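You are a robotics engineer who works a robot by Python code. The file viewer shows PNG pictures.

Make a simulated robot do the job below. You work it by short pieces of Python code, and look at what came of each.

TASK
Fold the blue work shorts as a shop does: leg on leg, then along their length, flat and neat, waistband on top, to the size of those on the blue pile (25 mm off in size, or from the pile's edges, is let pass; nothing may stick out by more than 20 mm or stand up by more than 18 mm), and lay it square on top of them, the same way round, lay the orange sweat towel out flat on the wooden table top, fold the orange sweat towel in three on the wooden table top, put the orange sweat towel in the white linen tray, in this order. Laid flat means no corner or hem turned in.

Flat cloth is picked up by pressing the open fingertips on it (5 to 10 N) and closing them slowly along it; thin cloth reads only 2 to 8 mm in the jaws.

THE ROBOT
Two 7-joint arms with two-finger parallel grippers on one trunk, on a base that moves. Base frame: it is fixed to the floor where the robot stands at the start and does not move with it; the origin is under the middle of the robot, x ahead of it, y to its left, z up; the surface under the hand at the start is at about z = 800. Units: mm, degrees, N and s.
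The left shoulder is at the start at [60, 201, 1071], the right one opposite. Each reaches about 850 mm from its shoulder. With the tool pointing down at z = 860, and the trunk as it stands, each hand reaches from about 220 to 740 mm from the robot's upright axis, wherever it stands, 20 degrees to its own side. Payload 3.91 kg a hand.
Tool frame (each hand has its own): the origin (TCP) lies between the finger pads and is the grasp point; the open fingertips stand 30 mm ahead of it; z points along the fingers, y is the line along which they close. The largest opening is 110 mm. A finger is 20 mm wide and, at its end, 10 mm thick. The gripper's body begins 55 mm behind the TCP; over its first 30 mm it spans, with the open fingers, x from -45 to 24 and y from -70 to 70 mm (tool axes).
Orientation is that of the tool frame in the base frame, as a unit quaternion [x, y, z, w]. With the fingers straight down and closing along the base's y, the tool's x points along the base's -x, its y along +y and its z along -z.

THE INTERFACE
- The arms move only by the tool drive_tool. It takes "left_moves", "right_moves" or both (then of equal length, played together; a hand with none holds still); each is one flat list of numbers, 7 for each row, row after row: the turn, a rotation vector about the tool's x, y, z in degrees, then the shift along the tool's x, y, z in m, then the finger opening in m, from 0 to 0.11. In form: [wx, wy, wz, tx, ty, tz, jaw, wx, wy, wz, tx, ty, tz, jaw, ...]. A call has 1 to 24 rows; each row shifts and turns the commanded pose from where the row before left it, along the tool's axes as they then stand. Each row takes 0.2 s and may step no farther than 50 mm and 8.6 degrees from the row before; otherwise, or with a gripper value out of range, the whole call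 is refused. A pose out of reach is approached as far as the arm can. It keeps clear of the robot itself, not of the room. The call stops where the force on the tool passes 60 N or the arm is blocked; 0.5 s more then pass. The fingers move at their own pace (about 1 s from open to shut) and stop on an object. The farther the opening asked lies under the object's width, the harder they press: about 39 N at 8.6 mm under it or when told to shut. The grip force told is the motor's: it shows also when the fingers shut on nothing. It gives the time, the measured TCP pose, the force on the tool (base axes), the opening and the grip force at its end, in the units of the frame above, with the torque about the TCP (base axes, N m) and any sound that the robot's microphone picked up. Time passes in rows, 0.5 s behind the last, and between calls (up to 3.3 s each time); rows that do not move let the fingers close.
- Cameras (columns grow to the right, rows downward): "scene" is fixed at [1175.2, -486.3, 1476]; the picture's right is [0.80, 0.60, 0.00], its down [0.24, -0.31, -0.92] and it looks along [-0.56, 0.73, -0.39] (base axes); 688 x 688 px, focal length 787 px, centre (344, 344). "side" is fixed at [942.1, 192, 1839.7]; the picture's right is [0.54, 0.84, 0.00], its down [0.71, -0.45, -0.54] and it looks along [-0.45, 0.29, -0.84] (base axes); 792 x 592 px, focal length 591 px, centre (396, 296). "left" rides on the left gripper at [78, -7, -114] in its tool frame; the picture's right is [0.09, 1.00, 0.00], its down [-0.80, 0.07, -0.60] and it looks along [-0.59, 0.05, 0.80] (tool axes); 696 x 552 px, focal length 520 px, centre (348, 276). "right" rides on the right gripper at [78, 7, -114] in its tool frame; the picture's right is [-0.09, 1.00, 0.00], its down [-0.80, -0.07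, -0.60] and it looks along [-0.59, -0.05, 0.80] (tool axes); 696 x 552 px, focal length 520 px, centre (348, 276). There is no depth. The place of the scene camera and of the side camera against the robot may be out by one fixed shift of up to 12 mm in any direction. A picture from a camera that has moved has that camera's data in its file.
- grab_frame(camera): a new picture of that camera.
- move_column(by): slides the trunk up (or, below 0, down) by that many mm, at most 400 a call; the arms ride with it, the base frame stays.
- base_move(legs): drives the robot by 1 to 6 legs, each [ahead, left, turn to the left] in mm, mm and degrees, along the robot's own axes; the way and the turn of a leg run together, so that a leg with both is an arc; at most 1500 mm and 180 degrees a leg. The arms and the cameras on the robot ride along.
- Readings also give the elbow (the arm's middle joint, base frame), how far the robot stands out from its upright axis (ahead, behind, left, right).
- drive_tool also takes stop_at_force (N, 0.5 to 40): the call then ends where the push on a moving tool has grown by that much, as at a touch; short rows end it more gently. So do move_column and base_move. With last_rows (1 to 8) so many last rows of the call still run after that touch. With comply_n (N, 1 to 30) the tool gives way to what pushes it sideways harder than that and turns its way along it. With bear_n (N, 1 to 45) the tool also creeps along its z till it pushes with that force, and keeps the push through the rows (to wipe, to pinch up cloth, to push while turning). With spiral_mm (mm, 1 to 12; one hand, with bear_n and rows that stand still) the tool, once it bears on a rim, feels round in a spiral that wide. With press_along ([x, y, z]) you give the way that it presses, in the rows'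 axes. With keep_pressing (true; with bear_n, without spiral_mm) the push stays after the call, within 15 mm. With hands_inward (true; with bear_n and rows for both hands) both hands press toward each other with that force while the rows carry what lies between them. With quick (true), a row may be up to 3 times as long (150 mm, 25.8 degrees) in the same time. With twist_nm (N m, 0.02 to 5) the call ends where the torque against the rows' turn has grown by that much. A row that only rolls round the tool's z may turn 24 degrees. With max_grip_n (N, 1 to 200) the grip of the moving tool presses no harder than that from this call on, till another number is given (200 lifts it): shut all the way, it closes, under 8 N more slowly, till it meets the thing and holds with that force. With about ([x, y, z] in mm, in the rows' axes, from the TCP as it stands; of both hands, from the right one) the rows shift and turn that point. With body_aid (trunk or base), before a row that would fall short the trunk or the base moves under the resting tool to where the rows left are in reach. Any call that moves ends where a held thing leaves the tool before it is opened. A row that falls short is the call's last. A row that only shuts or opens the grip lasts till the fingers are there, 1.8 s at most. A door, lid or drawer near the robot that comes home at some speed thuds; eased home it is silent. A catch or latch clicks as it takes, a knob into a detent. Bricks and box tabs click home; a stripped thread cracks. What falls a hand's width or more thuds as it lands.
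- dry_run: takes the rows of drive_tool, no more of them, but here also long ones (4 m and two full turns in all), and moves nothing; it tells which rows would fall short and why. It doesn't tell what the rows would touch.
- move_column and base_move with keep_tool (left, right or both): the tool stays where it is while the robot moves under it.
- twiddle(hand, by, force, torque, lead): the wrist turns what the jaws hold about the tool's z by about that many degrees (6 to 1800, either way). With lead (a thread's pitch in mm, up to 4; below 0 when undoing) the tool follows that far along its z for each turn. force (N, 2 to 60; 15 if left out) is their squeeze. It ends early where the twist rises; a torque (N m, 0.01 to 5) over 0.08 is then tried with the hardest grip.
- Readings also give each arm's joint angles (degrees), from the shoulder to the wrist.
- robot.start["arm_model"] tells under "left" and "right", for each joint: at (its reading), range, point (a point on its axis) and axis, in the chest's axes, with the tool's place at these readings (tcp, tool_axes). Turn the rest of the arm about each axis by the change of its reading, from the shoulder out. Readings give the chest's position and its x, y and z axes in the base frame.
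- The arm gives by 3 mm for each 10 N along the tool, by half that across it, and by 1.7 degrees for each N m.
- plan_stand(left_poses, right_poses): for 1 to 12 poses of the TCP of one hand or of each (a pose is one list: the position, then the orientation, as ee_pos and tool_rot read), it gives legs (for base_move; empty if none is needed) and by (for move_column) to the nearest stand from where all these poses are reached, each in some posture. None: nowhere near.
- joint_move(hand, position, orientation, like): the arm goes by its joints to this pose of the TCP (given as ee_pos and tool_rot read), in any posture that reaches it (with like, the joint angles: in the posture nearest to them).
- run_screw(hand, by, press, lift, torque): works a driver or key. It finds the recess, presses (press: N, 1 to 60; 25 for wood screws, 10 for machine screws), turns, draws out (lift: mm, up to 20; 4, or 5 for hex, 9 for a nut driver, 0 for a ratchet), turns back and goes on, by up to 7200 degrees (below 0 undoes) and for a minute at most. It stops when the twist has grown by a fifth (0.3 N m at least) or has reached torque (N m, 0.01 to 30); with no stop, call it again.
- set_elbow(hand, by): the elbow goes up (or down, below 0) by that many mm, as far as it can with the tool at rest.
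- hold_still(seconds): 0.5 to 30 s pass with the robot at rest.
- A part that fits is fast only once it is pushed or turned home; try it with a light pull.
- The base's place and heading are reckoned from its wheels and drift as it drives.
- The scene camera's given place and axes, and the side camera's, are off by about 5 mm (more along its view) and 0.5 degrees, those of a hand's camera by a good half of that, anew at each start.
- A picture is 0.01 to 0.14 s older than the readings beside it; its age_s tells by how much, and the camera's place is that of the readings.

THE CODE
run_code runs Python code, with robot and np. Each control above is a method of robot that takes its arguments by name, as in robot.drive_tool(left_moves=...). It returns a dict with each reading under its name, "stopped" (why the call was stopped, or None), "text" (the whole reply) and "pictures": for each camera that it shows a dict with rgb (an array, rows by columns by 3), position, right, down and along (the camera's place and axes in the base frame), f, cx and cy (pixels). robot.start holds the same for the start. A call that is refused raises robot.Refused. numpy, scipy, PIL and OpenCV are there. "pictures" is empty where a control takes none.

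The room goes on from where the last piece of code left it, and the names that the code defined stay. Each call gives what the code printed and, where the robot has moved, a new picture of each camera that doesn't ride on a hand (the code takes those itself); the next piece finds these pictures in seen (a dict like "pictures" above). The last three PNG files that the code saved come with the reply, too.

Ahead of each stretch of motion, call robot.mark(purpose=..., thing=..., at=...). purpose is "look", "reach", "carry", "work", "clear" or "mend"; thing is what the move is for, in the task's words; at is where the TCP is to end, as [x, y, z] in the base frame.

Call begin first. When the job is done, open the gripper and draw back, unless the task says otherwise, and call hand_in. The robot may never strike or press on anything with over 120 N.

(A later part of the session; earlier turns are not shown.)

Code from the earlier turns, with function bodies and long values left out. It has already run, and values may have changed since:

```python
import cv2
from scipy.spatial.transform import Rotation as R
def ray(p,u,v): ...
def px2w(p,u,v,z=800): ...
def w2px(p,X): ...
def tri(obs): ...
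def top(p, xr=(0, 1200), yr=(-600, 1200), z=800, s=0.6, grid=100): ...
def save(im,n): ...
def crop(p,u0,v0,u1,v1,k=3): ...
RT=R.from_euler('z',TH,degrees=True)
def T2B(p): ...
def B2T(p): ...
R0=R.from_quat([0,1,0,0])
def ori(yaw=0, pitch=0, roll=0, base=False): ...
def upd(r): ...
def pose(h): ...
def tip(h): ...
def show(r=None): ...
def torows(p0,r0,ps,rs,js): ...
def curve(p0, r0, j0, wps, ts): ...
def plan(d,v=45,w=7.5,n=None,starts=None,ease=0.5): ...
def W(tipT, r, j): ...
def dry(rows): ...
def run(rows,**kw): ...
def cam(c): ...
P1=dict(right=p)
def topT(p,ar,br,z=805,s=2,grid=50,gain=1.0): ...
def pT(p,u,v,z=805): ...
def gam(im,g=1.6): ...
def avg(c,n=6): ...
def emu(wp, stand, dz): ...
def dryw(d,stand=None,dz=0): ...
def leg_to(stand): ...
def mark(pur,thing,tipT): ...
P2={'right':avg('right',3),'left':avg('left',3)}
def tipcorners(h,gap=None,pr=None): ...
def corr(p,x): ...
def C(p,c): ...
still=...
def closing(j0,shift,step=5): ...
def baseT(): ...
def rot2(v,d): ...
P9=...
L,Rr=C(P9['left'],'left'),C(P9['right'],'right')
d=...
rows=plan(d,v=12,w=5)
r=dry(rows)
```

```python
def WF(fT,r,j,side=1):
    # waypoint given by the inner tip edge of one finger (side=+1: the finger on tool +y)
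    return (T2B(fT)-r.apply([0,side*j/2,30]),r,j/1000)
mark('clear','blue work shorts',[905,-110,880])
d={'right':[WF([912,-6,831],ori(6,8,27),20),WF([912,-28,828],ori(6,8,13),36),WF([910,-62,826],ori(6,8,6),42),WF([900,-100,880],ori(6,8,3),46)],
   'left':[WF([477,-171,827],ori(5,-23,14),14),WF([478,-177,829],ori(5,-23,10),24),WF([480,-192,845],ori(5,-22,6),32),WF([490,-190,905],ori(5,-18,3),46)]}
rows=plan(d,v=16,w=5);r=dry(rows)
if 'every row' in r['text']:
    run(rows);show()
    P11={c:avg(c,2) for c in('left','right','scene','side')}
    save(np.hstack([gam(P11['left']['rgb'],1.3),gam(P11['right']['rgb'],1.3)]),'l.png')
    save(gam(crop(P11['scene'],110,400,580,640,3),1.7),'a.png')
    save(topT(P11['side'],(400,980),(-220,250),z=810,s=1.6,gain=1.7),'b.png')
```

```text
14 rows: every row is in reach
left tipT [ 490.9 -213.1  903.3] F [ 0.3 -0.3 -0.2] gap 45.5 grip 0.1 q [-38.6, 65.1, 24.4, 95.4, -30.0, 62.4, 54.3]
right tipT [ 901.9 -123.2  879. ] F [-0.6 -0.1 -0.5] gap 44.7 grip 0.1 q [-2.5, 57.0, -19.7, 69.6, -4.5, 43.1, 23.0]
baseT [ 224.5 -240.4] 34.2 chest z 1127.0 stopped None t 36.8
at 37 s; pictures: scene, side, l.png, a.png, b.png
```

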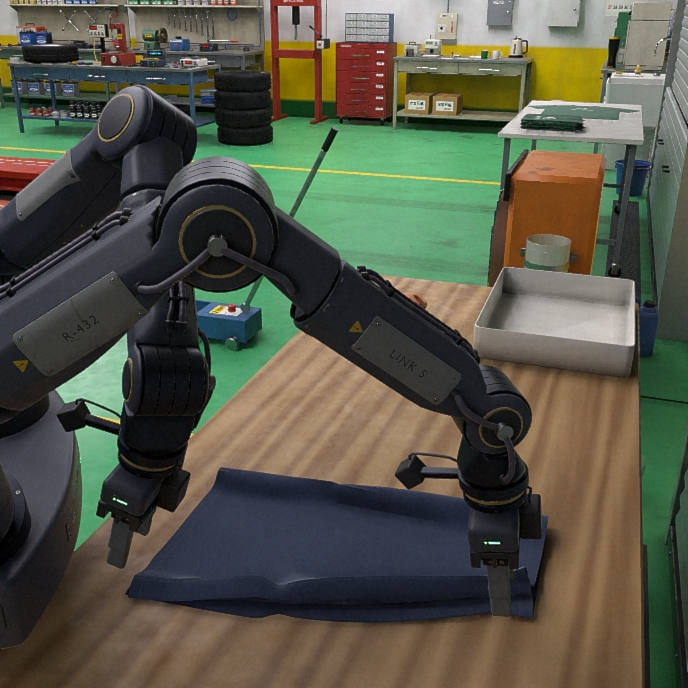

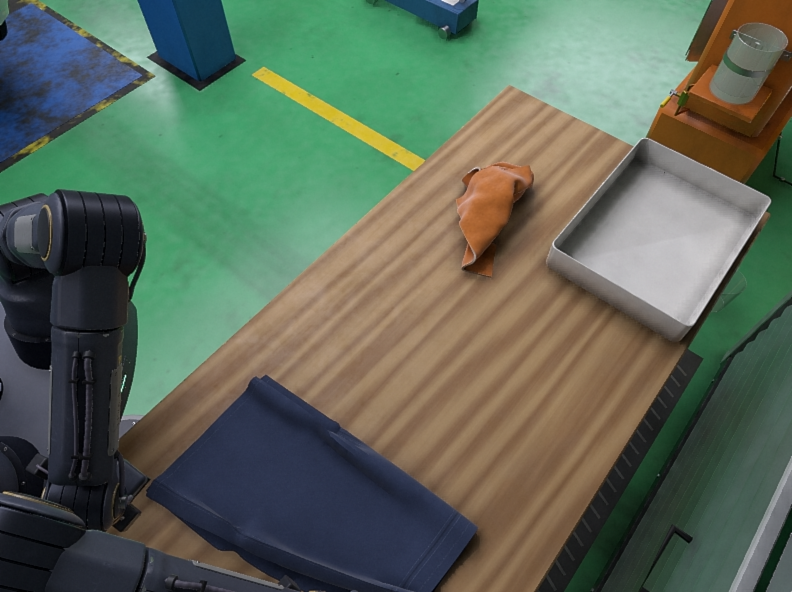

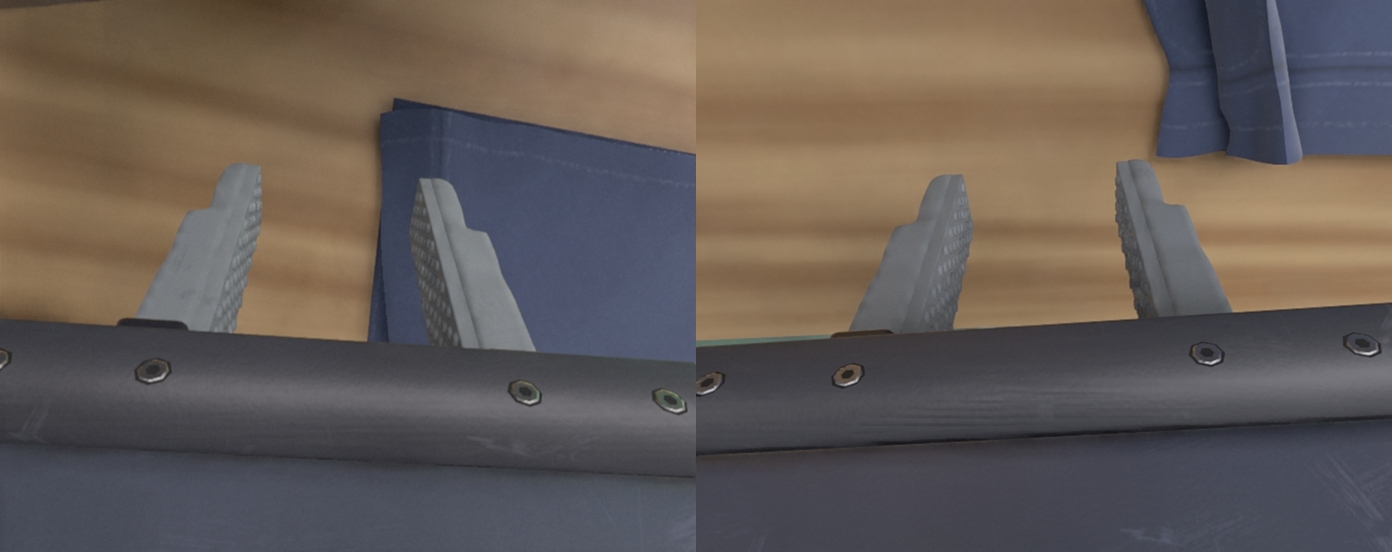

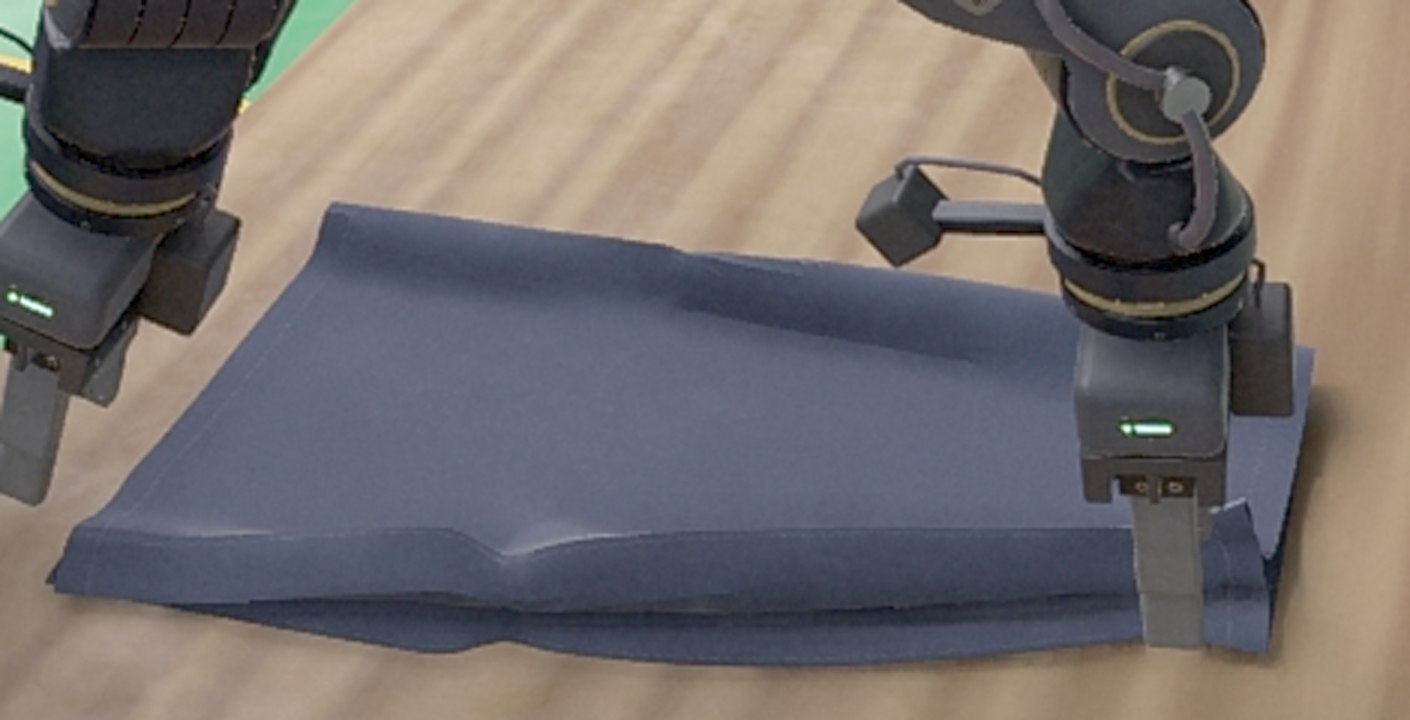

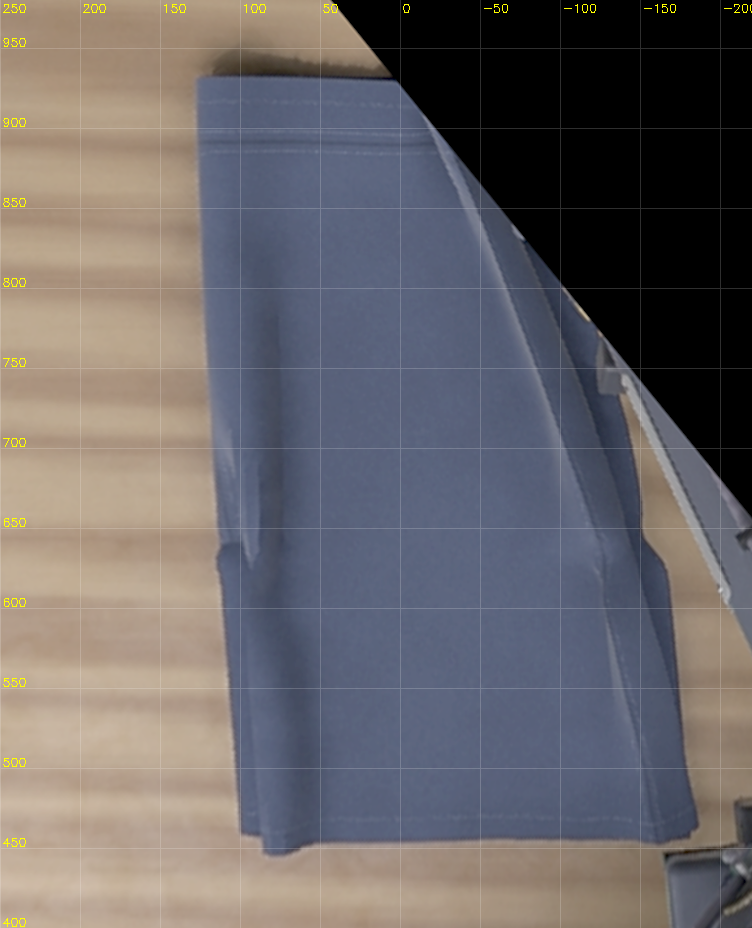

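```python
P11={c:avg(c,5) for c in('left','right','scene','side')}
save(np.hstack([gam(crop(P11['right'],420,0,696,200,3),1.6),gam(crop(P11['left'],340,60,616,260,3),1.6)]),'a.png')
save(gam(crop(P11['scene'],420,500,570,640,7),1.9),'b.png')
save(gam(crop(P11['scene'],110,450,330,640,6),1.9),'c.png')
L,Rr=C(P11['left'],'left'),C(P11['right'],'right')
print('R lower edge',pT(Rr,462,155,812),'upper edge',pT(Rr,532,155,820),'ridge',pT(Rr,602,160,840),pT(Rr,572,0,840))
print('L upper corner',pT(L,381,115,812),'lower',pT(L,394,98,805),'seam',pT(L,441,110,822))
```

```text
R lower edge [928.9 -66.1 812. ] upper edge [924.8 -37.9 820. ] ridge [915.5 -18.7 840. ] [857.1 -50.  840. ]
L upper corner [ 463.9 -191.9  812. ] lower [ 455.4 -186.3  805. ] seam [ 457.1 -167.4  822. ]
at 37 s; pictures: a.png, b.png, c.png
```

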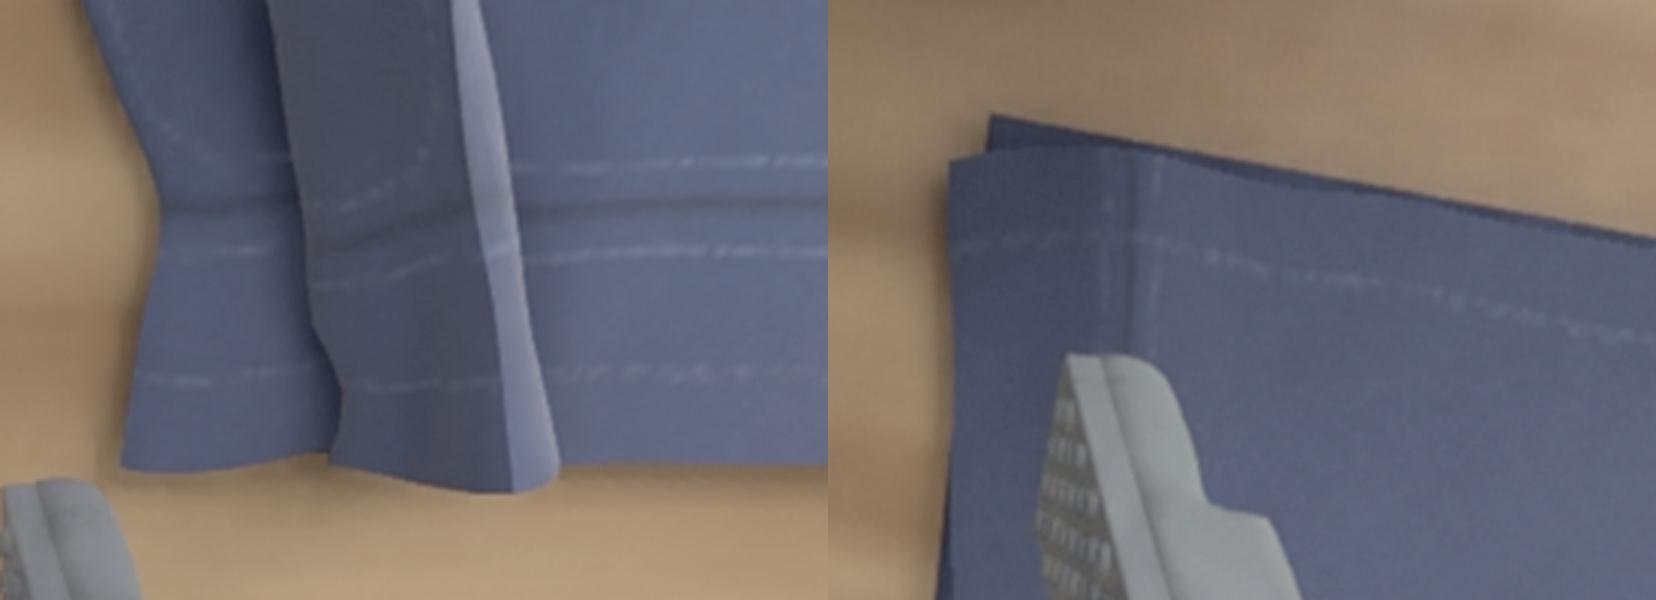

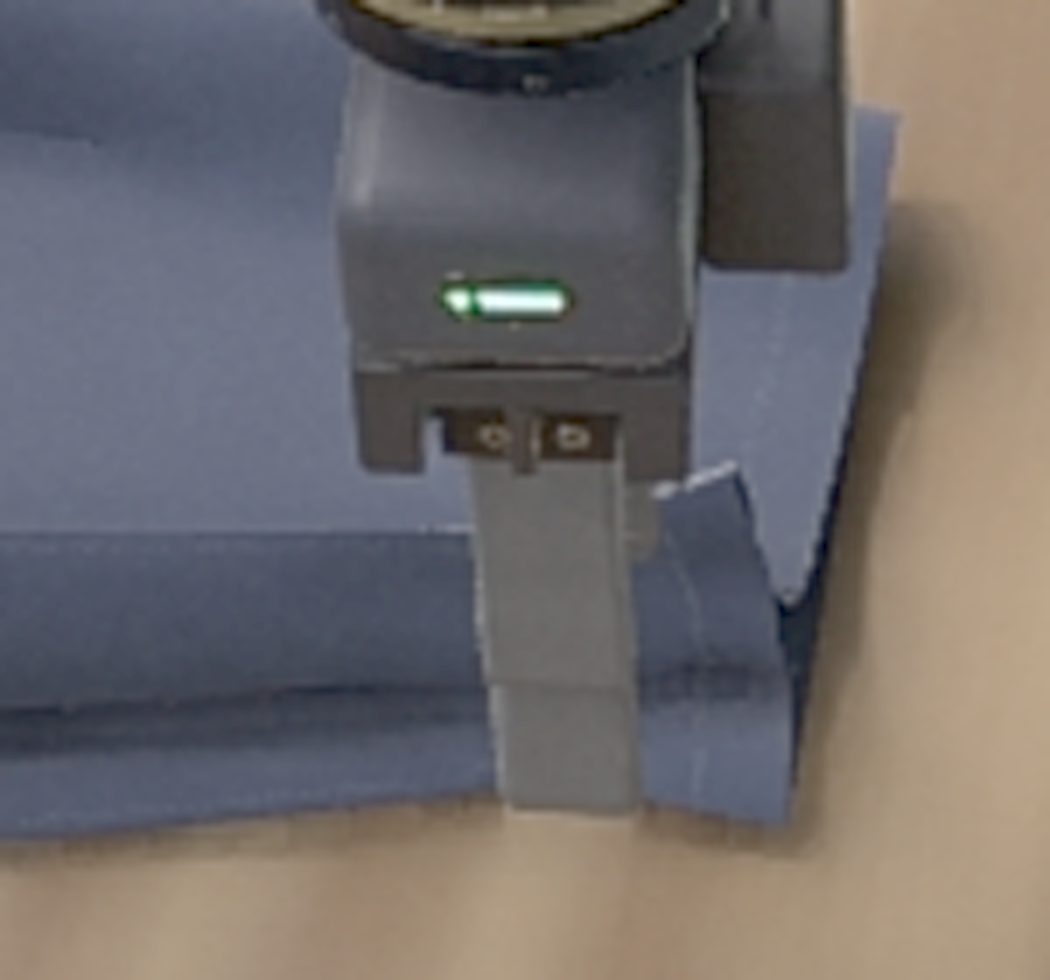

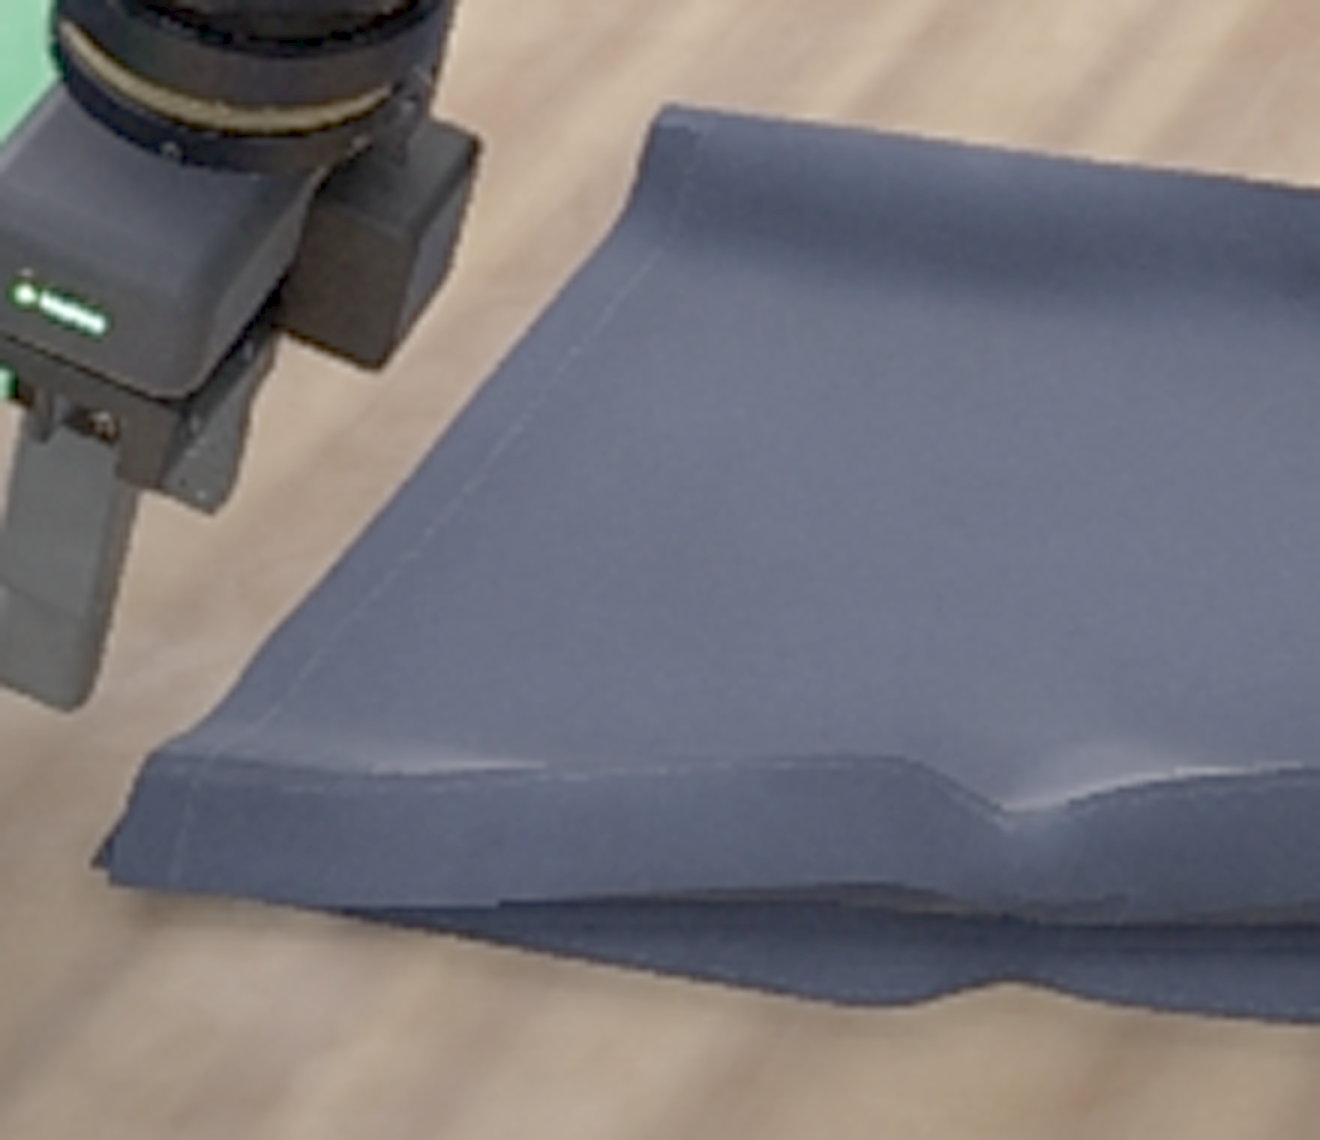

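```python
def oriA(h,yaw=0,lean=0,side=0):
    # jaws closing along the table's depth, cameras outward; lean>0: fingers point away from the robot; side>0: fingers point left
    return RT*R.from_euler('z',yaw,degrees=True)*R.from_euler('y',-lean,degrees=True)*R.from_euler('x',side,degrees=True)*R.from_euler('z',-90 if h=='left' else 90,degrees=True)*R0
s3=(262,30,0)
seqL=[W([700,60,960],ori(-60),44),W([912,105,870],oriA('left',0,-5),44),W([915,105,803],oriA('left',0,-5),44),W([850,105,1000],oriA('left',0,10),0),W([760,105,1340],oriA('left',0,30),0)]
seqR=[W([900,-150,920],ori(30),44),W([912,8,870],oriA('right',0,-5),44),W([915,-45,803],oriA('right',0,-5),44),W([850,-45,1000],oriA('right',0,10),0),W([760,-45,1340],oriA('right',0,30),0)]
seqL[1]=W([912,165,870],oriA('left',0,-5),44)
dryw({'left':seqL,'right':seqR},s3,0)
s4=(250,-400,3)
dryw({'left':[W([700,-320,1100],oriA('left',5,10),0),W([870,-320,1330],oriA('left',5,30),0),W([580,-350,1090],oriA('left',5,0),0),W([828,-325,865],oriA('left',5,-10),0)],
      'right':[W([713,-470,1100],oriA('right',5,10),0),W([883,-470,1330],oriA('right',5,30),0),W([593,-500,1090],oriA('right',5,0),0),W([841,-475,865],oriA('right',5,-10),0)]},s4,0)
```

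```text
every row is in reach
every row is in reach
at 37 s; pictures: scene, side
```

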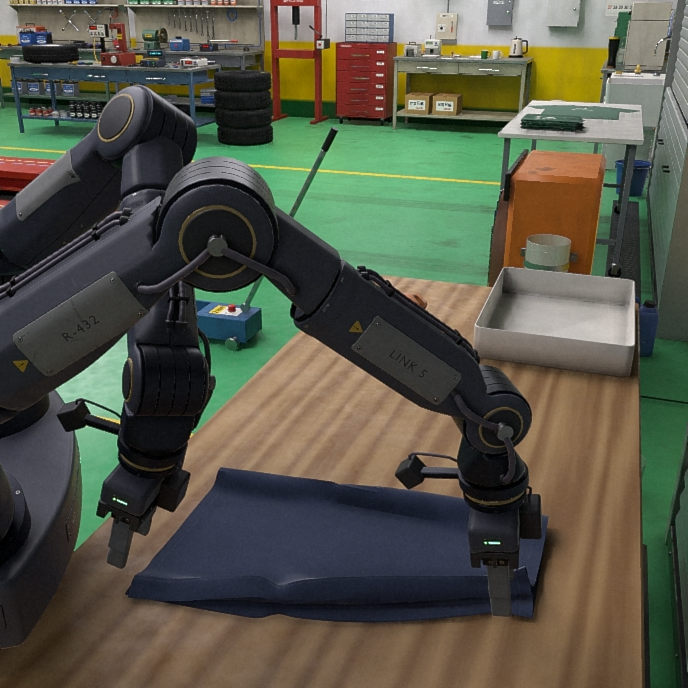

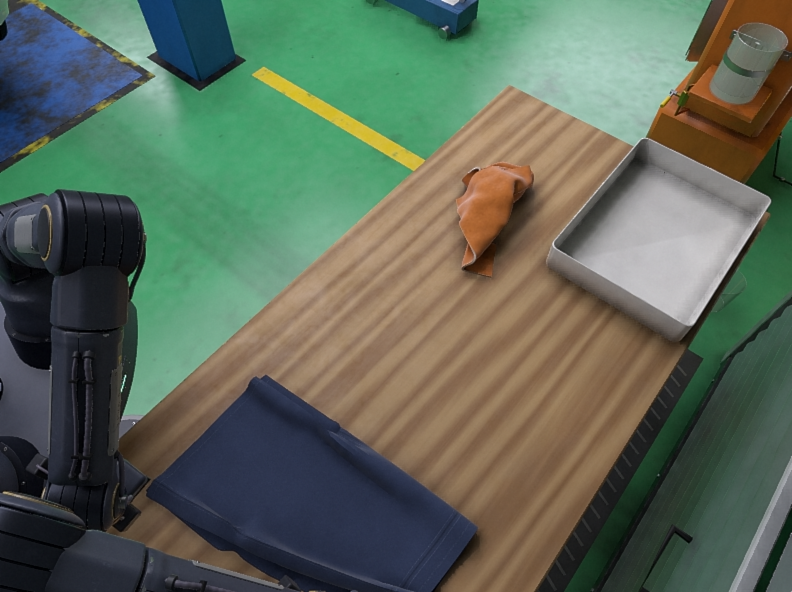

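```python
mark('mend','blue work shorts',[912,8,865])
r=upd(robot.base_move(legs=[leg_to(s3)]));show()
P12={c:avg(c,2) for c in('left','right','scene','side')}
d={'left':[W([690,80,945],ori(-58,-10),44),W([905,175,900],oriA('left',0,-5),44)],
   'right':[W([900,-140,905],ori(28,0),44),W([912,8,872],oriA('right',0,-5),44)]}
rows=plan(d,w=8,ease=0.3);r=dry(rows)
save(np.hstack([gam(P12['left']['rgb'],1.3),gam(P12['right']['rgb'],1.3)]),'l.png')
```

```text
left tipT [498.4 -95.4 903.9] F [-0.3 -0.2  0.1] gap 45.5 grip 0.1 q [-38.7, 65.1, 24.4, 95.5, -29.9, 62.4, 54.4]
right tipT [ 892.4 -243.3  879.1] F [-0.4 -0.1  0. ] gap 44.7 grip 0.0 q [-2.5, 56.9, -19.7, 69.7, -4.5, 43.1, 23.0]
baseT [258.8  26.7] 0.9 chest z 1127.0 stopped None t 38.9
18 rows: every row is in reach
at 39 s; pictures: scene, side, l.png
```

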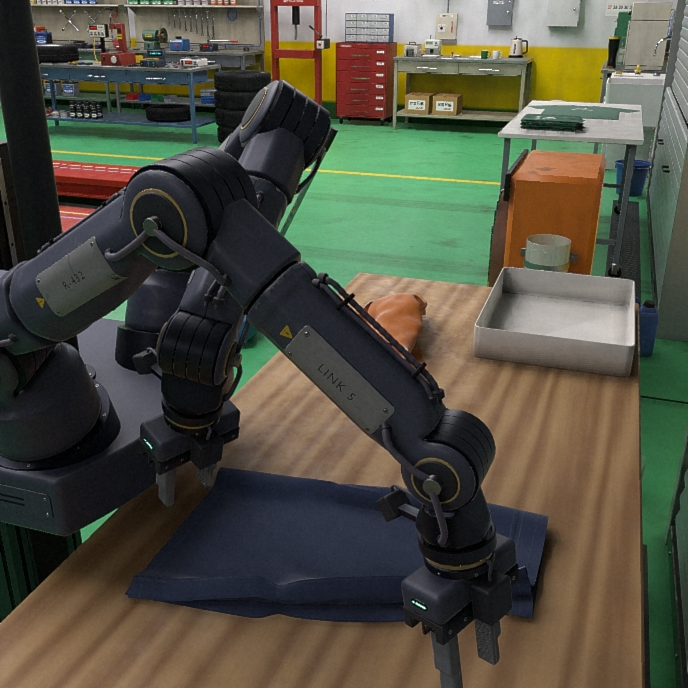

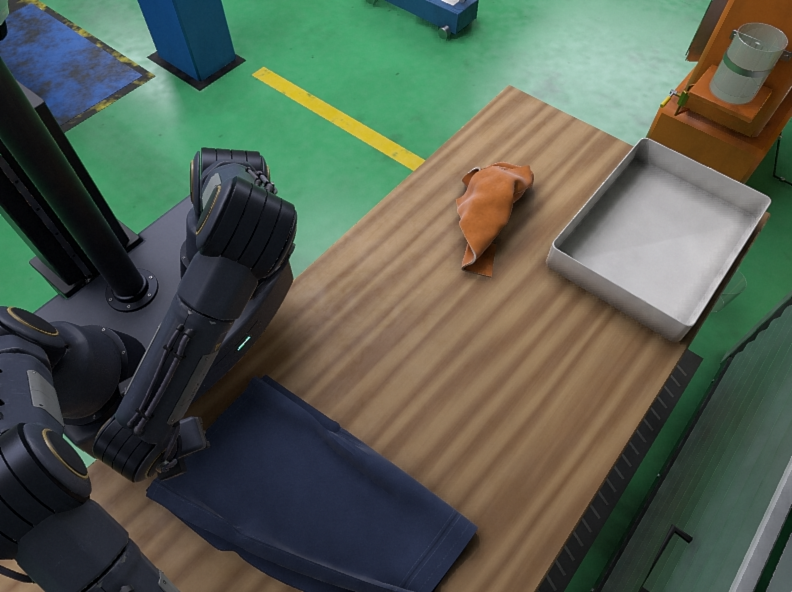

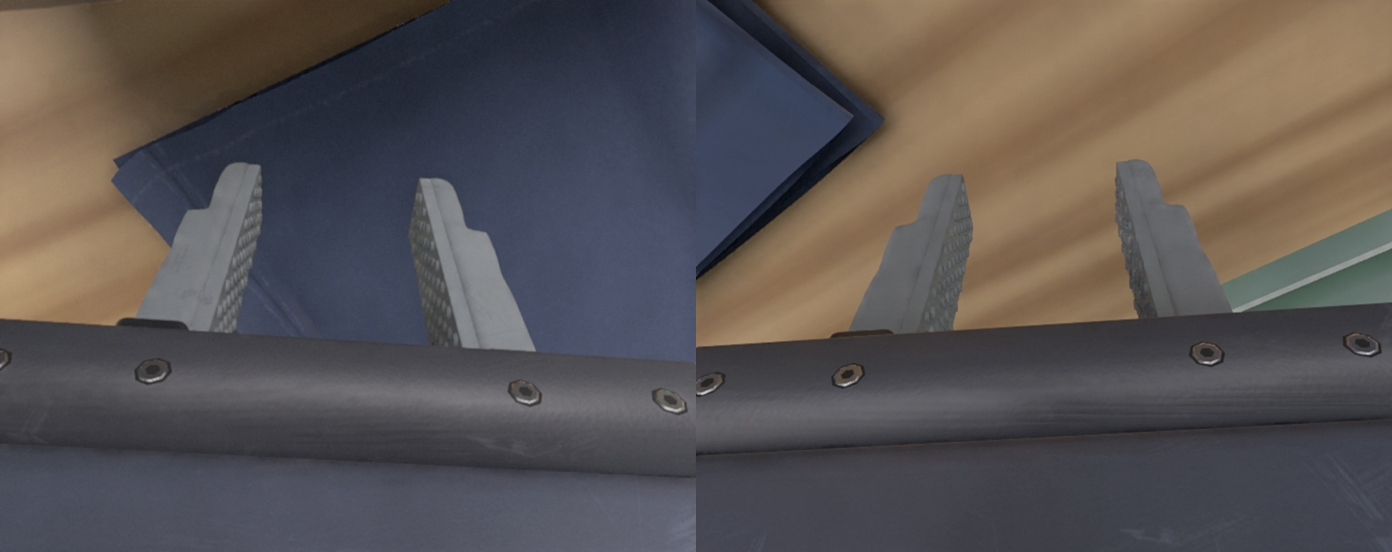

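```python
run(rows);show()
P13={c:avg(c,3) for c in('left','right','scene','side')}
save(np.hstack([gam(P13['left']['rgb'],1.4),gam(P13['right']['rgb'],1.4)]),'l.png')
A1,A2,A12=C(P1['right'],'right'),C(P2['right'],'right'),C(P12['right'],'right')
for z in(815,825,835,845):
    print(z,'P12 top corner',pT(A12,157,116,z)[:2],'far edge',pT(A12,20,250,z)[:2],'left edge',pT(A12,12,0,z)[:2],'low corner',pT(A12,188,121,z)[:2],'| P1 far edge',pT(A1,538,243,z)[:2],pT(A1,500,257,z)[:2],pT(A1,416,296,z)[:2],'left edge',pT(A1,520,214,z)[:2],pT(A1,446,90,z)[:2])
save(np.hstack([gam(crop(P12['right'],0,0,240,290,3),1.8),cv2.resize(gam(crop(P2['right'],230,30,560,320,3),1.4),(990,870))]),'a.png')
```

```text
left tipT [905.8 176.  900.9] F [-0.1 -0.2 -0.2] gap 45.5 grip 0.0 q [3.2, 73.7, 28.6, 41.1, -47.2, 81.0, -69.2]
right tipT [913.1   8.9 871.1] F [ 0.1 -0.   0.2] gap 44.7 grip 0.0 q [-13.1, 84.4, 4.5, 26.2, -22.8, 80.3, -67.9]
baseT [258.8  26.7] 0.9 chest z 1126.5 stopped None t 43.7
815 P12 top corner [ 857.9 -304.6] far edge [ 870.8 -407.5] left edge [ 801.9 -313. ] low corner [ 866.2 -296.2] | P1 far edge [ 869.8 -308.3] [ 870.5 -361.2] [ 889.  -495.6] left edge [ 807.4 -316.3] [ 602.8 -339.9]
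825 P12 top corner [ 855.2 -299.3] far edge [ 867.5 -397. ] left edge [ 802.2 -307.2] low corner [ 863.1 -291.3] | P1 far edge [ 859.2 -308.4] [ 859.9 -360.3] [ 878.  -492.1] left edge [ 798.  -316.2] [ 597.3 -339.4]
835 P12 top corner [ 852.6 -294. ] far edge [ 864.2 -386.4] left edge [ 802.4 -301.5] low corner [ 860.  -286.4] | P1 far edge [ 848.5 -308.5] [ 849.3 -359.3] [ 867.  -488.5] left edge [ 788.6 -316.1] [ 591.9 -338.9]
845 P12 top corner [ 850.  -288.7] far edge [ 860.9 -375.9] left edge [ 802.6 -295.8] low corner [ 857.  -281.6] | P1 far edge [ 837.9 -308.6] [ 838.6 -358.4] [ 856. -485.] left edge [ 779.1 -316.1] [ 586.4 -338.3]
at 44 s; pictures: scene, side, l.png, a.png
```

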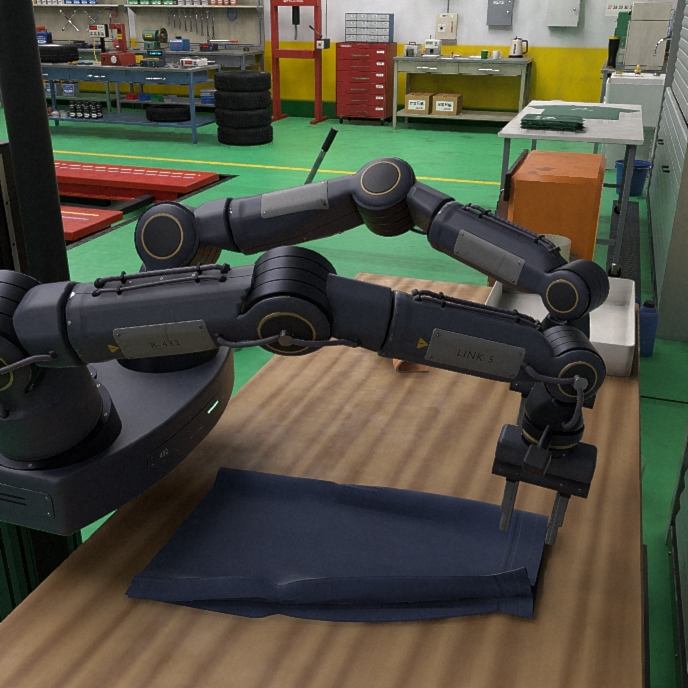

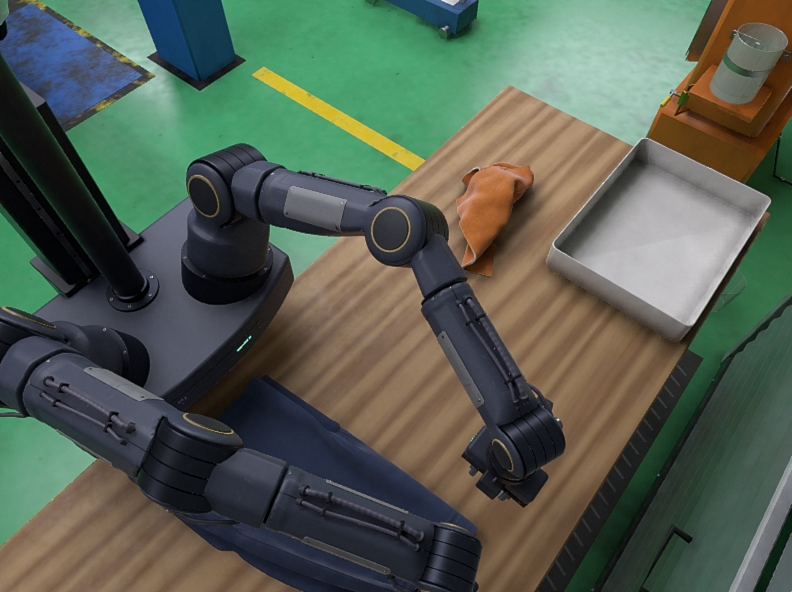

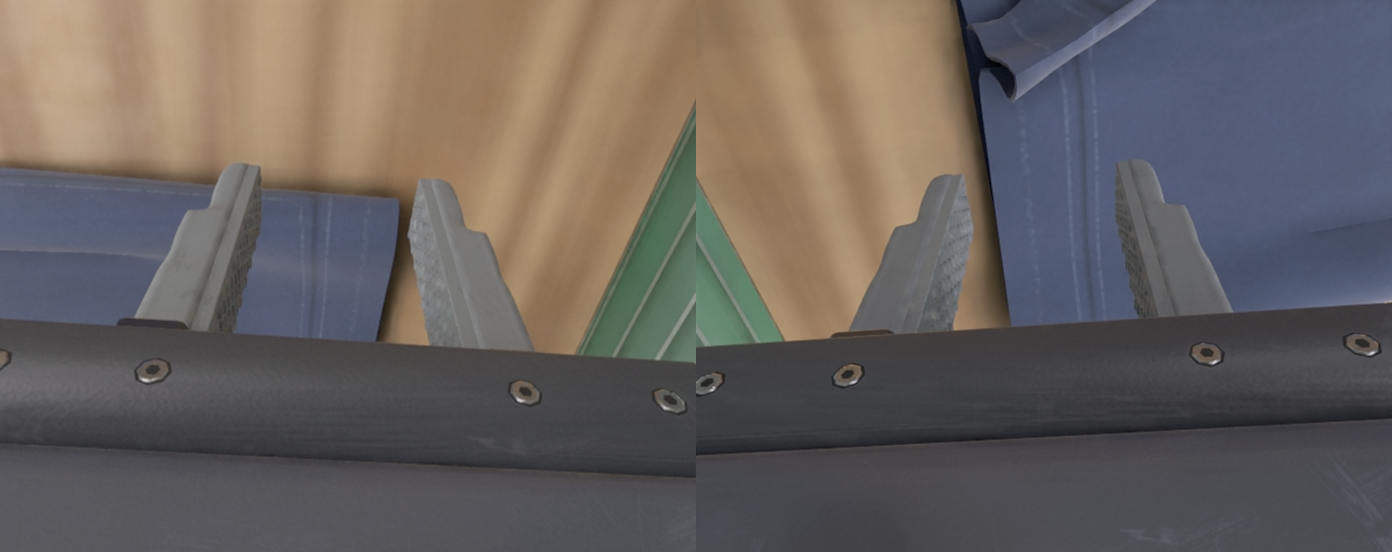

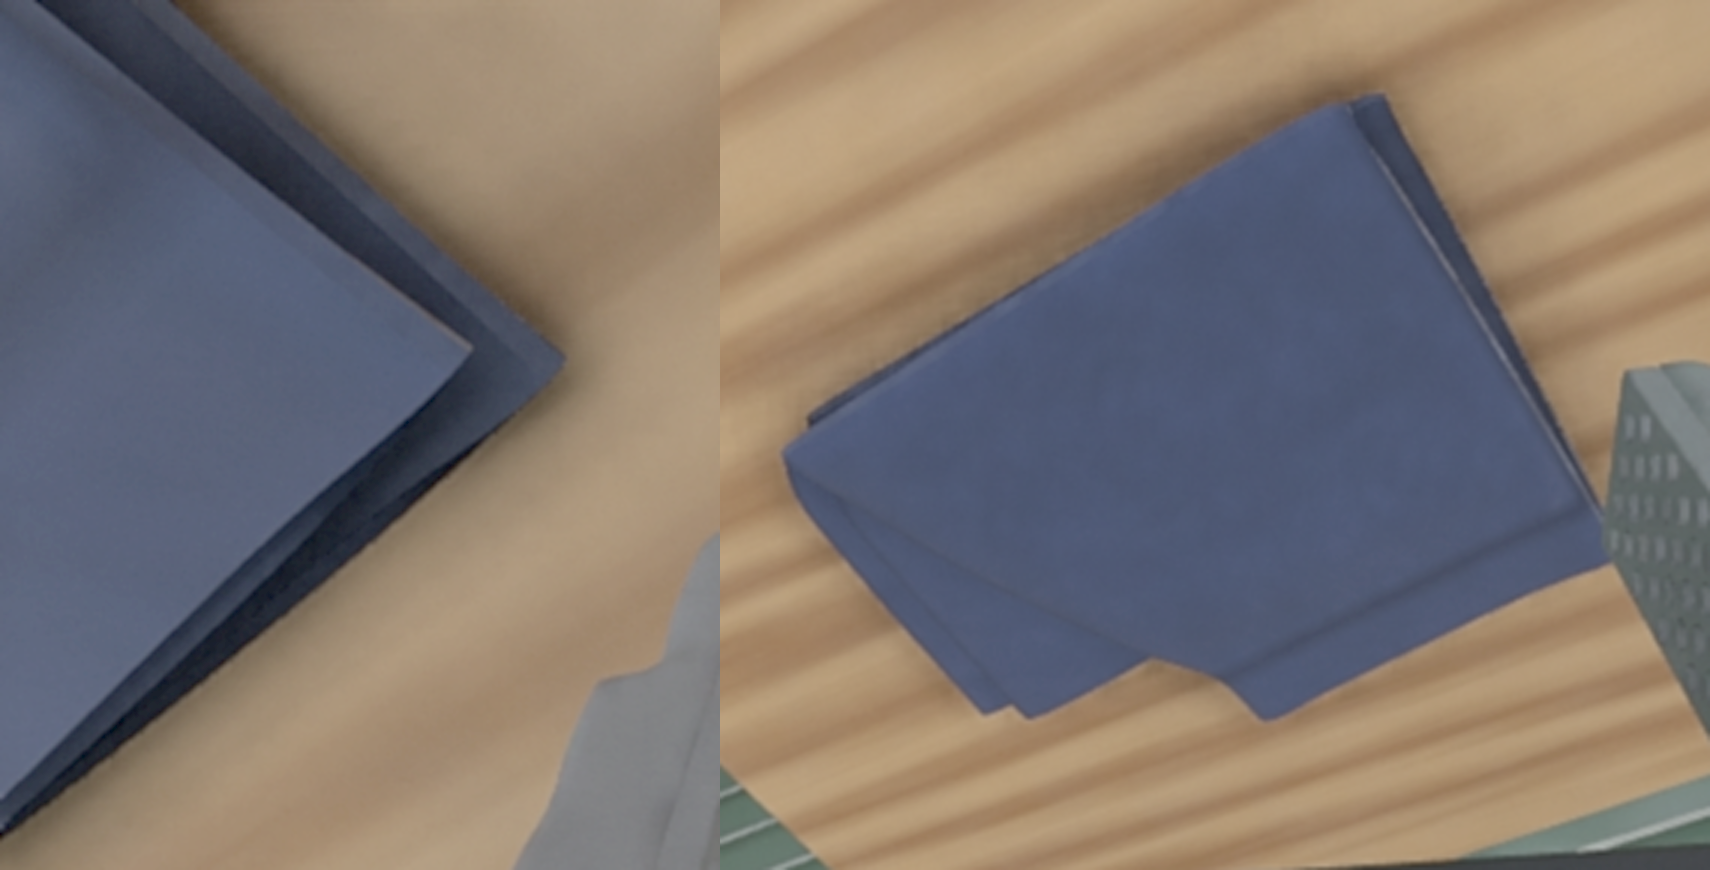

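```python
L,Rr=C(P13['left'],'left'),C(P13['right'],'right');R11=C(P11['right'],'right')
X,e=tri([(Rr,316,99),(R11,602,161)]);print('flap top',np.round(B2T(X),1),e)
for z in(803,810,820): print(z,'R edge',[pT(Rr,u,v,z)[:2].tolist() for u,v in[(258,0),(280,140),(285,140),(314,325)]],'L',[pT(L,u,v,z)[:2].tolist() for u,v in[(399,199),(380,340),(200,183),(0,168)]])
save(gam(crop(P13['right'],230,0,500,200,5),1.6),'a.png')
save(gam(crop(P13['scene'],470,490,570,630,7),1.9),'b.png')
```

```text
flap top [918.1 -13.  835.4] [array([-4.1, -6. ]), array([ 6.5, -1.6])]
803 R edge [[933.3, -38.3], [934.1, 14.4], [932.1, 14.7], [933.2, 119.1]] L [[930.9, 128.3], [934.4, 29.9], [828.1, 123.0], [721.2, 116.8]]
810 R edge [[932.8, -39.2], [933.6, 11.8], [931.6, 12.0], [932.7, 112.9]] L [[930.4, 131.9], [933.7, 36.4], [830.6, 126.8], [726.8, 120.8]]
820 R edge [[932.0, -40.6], [932.8, 7.9], [930.9, 8.2], [931.9, 104.1]] L [[929.7, 137.1], [932.8, 45.7], [834.2, 132.2], [734.9, 126.5]]
at 44 s; pictures: a.png, b.png
```

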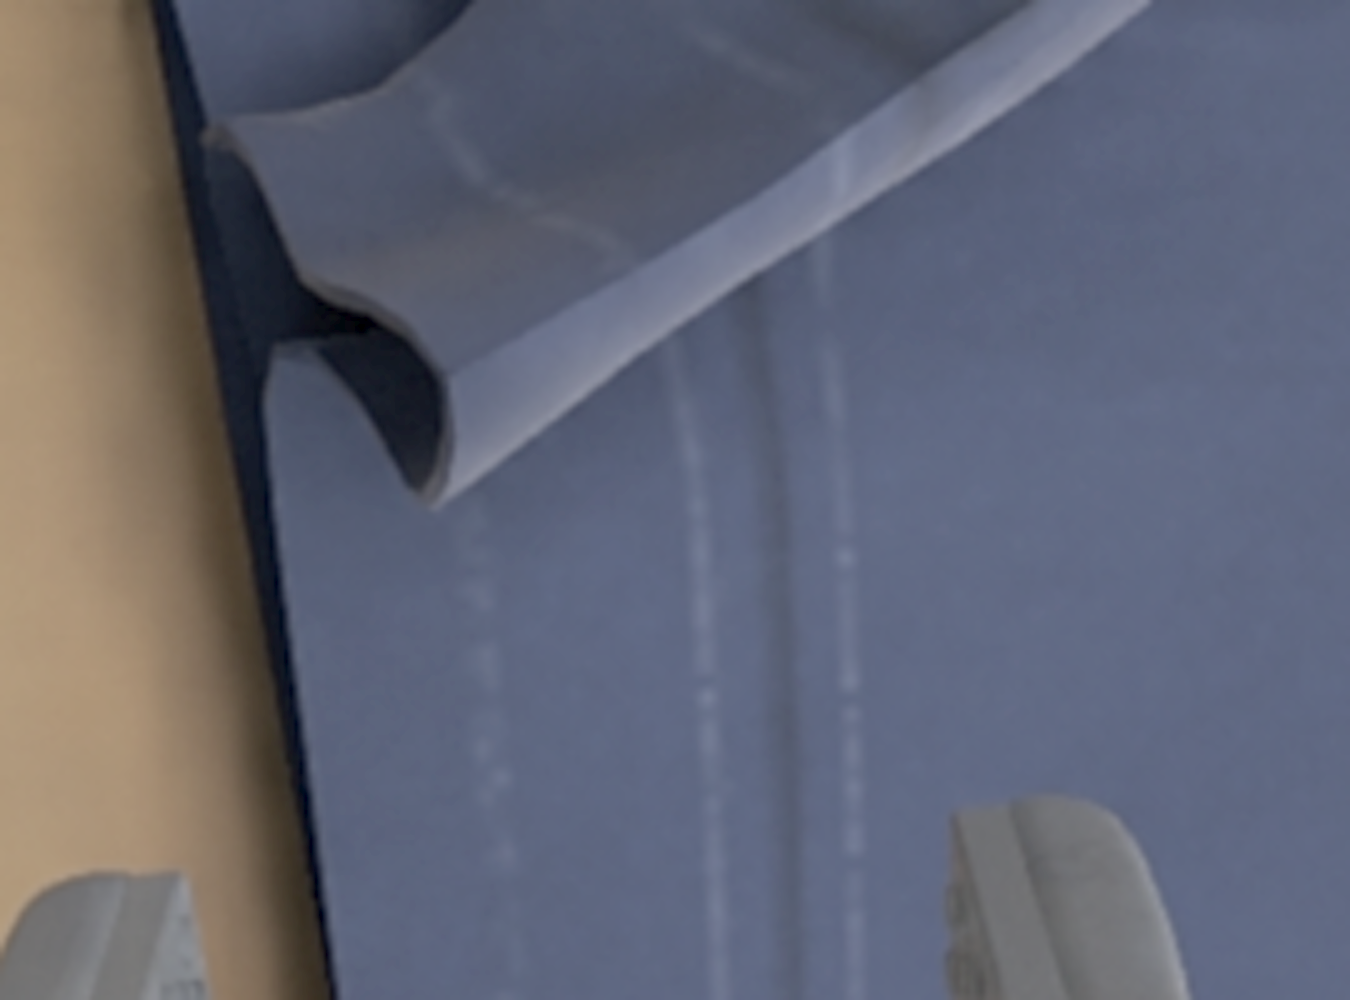

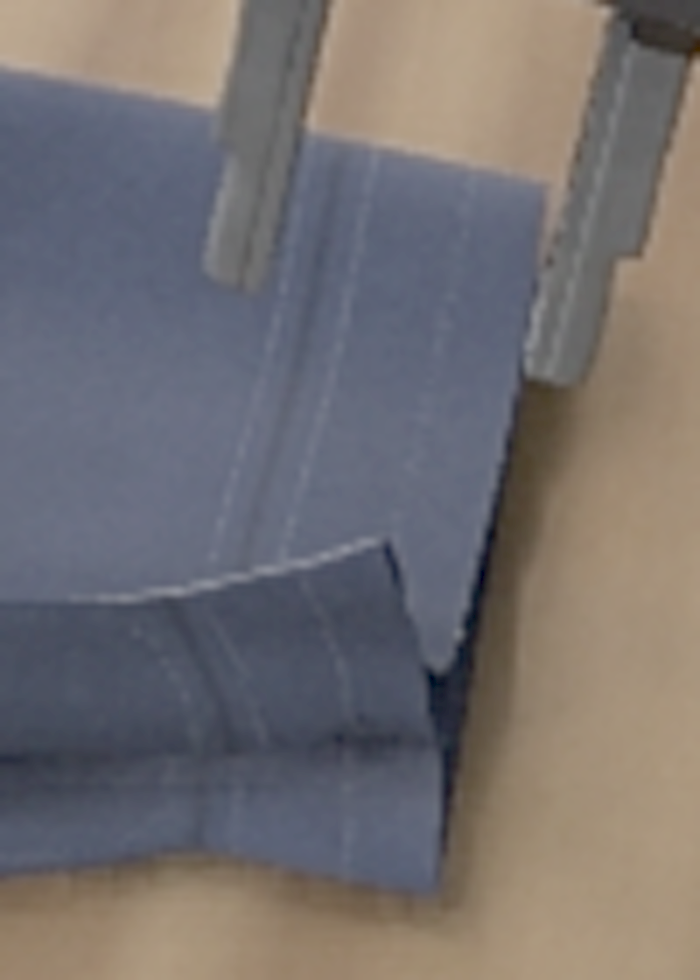

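```python
mark('mend','blue work shorts',[932,-48,808])
o=oriA('right',0,4)
rows=plan({'right':[W([931,13,811],o,44)]},v=22);r=dry(rows)
dryw({'right':[W([931,13,803],o,44),W([931,-50,803],o,44)]})
if 'every row' in r['text']:
    run(rows)
    r=upd(robot.drive_tool(right_moves=still(.044,3)+[0,0,0,0.005,0,0,.044]*3,bear_n=3));show()
    P14={c:avg(c,2) for c in('right','scene')}
    save(np.hstack([gam(P14['right']['rgb'],1.4),cv2.resize(gam(crop(P14['scene'],440,500,580,640,4),1.9),(552,552))]),'l.png')
```

```text
4 rows: every row is in reach
every row is in reach
left tipT [905.1 176.2 900.9] F [-0.1 -0.3 -0.1] gap 45.5 grip 0.2 q [3.2, 73.7, 28.6, 41.3, -47.2, 80.9, -69.1]
right tipT [930.3  -1.2 809. ] F [-0.5  1.4  2.6] gap 44.7 grip 0.0 q [-11.1, 84.7, 1.9, 36.6, -25.7, 61.2, -65.0]
baseT [258.8  26.7] 0.9 chest z 1126.6 stopped None t 46.8
at 47 s; pictures: scene, side, l.png
```

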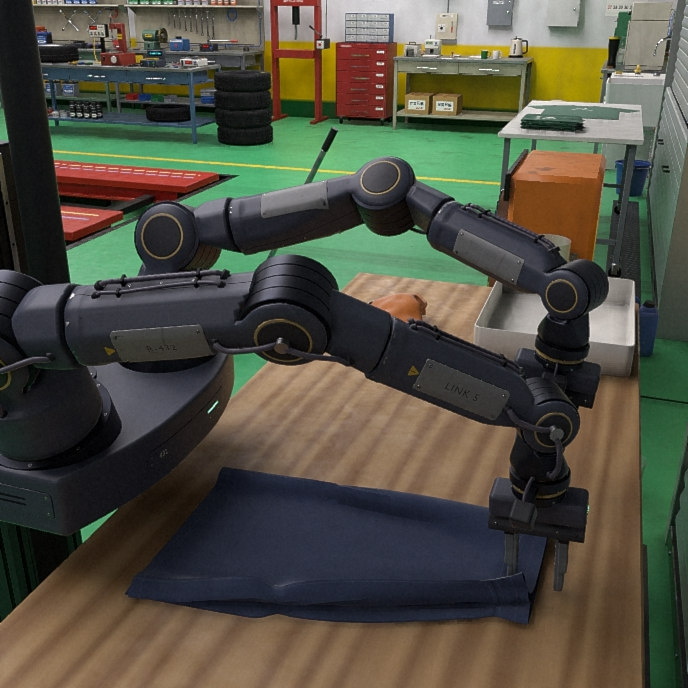

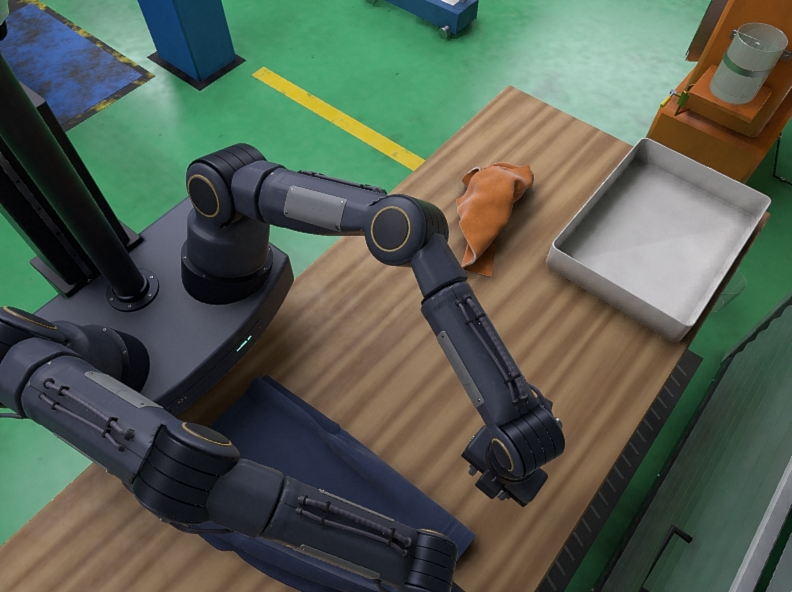

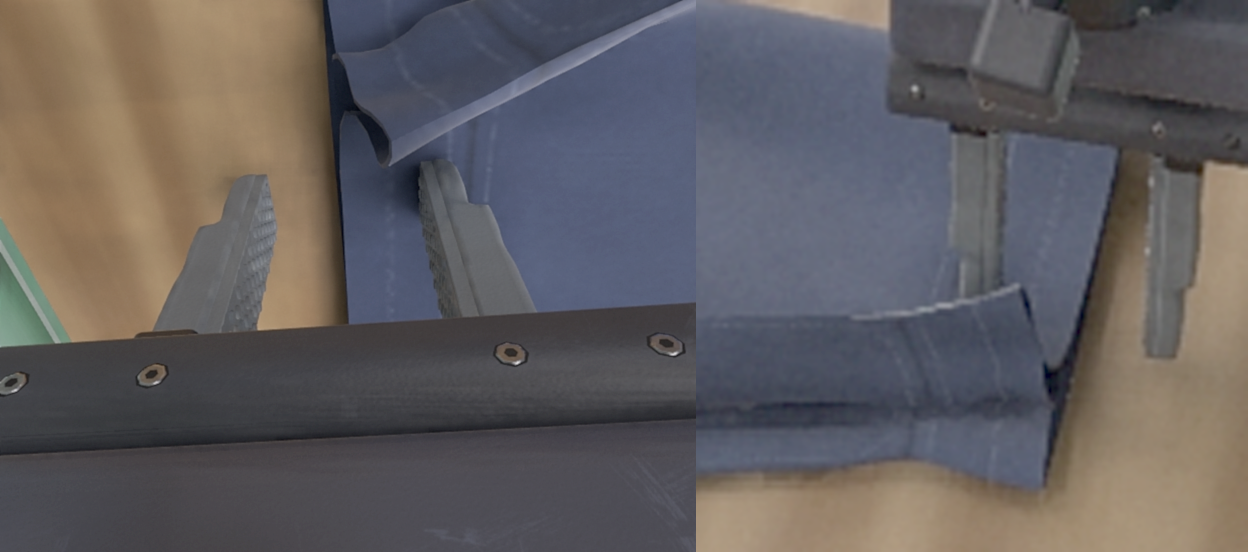

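```python
rows=plan({'right':[W([934,-8,819],o,44),W([936,-40,821],o,44),W([936,-64,815],o,44)]},v=14)
run(rows);show()
P15={c:avg(c,2) for c in('right','scene')}
save(np.hstack([gam(P15['right']['rgb'],1.4),cv2.resize(gam(crop(P15['scene'],440,510,580,650,4),1.9),(552,552))]),'l.png')
```

```text
left tipT [905.1 175.7 900.9] F [-0.1 -0.4 -0.3] gap 45.5 grip 0.0 q [3.2, 73.6, 28.6, 41.3, -47.2, 80.9, -69.1]
right tipT [936.1 -64.5 814.3] F [-0.2  0.5  0.1] gap 44.7 grip 0.0 q [-5.7, 79.8, 1.6, 41.9, -26.1, 58.8, -69.6]
baseT [258.8  26.7] 0.9 chest z 1126.5 stopped None t 49.0
at 49 s; pictures: scene, side, l.png
```

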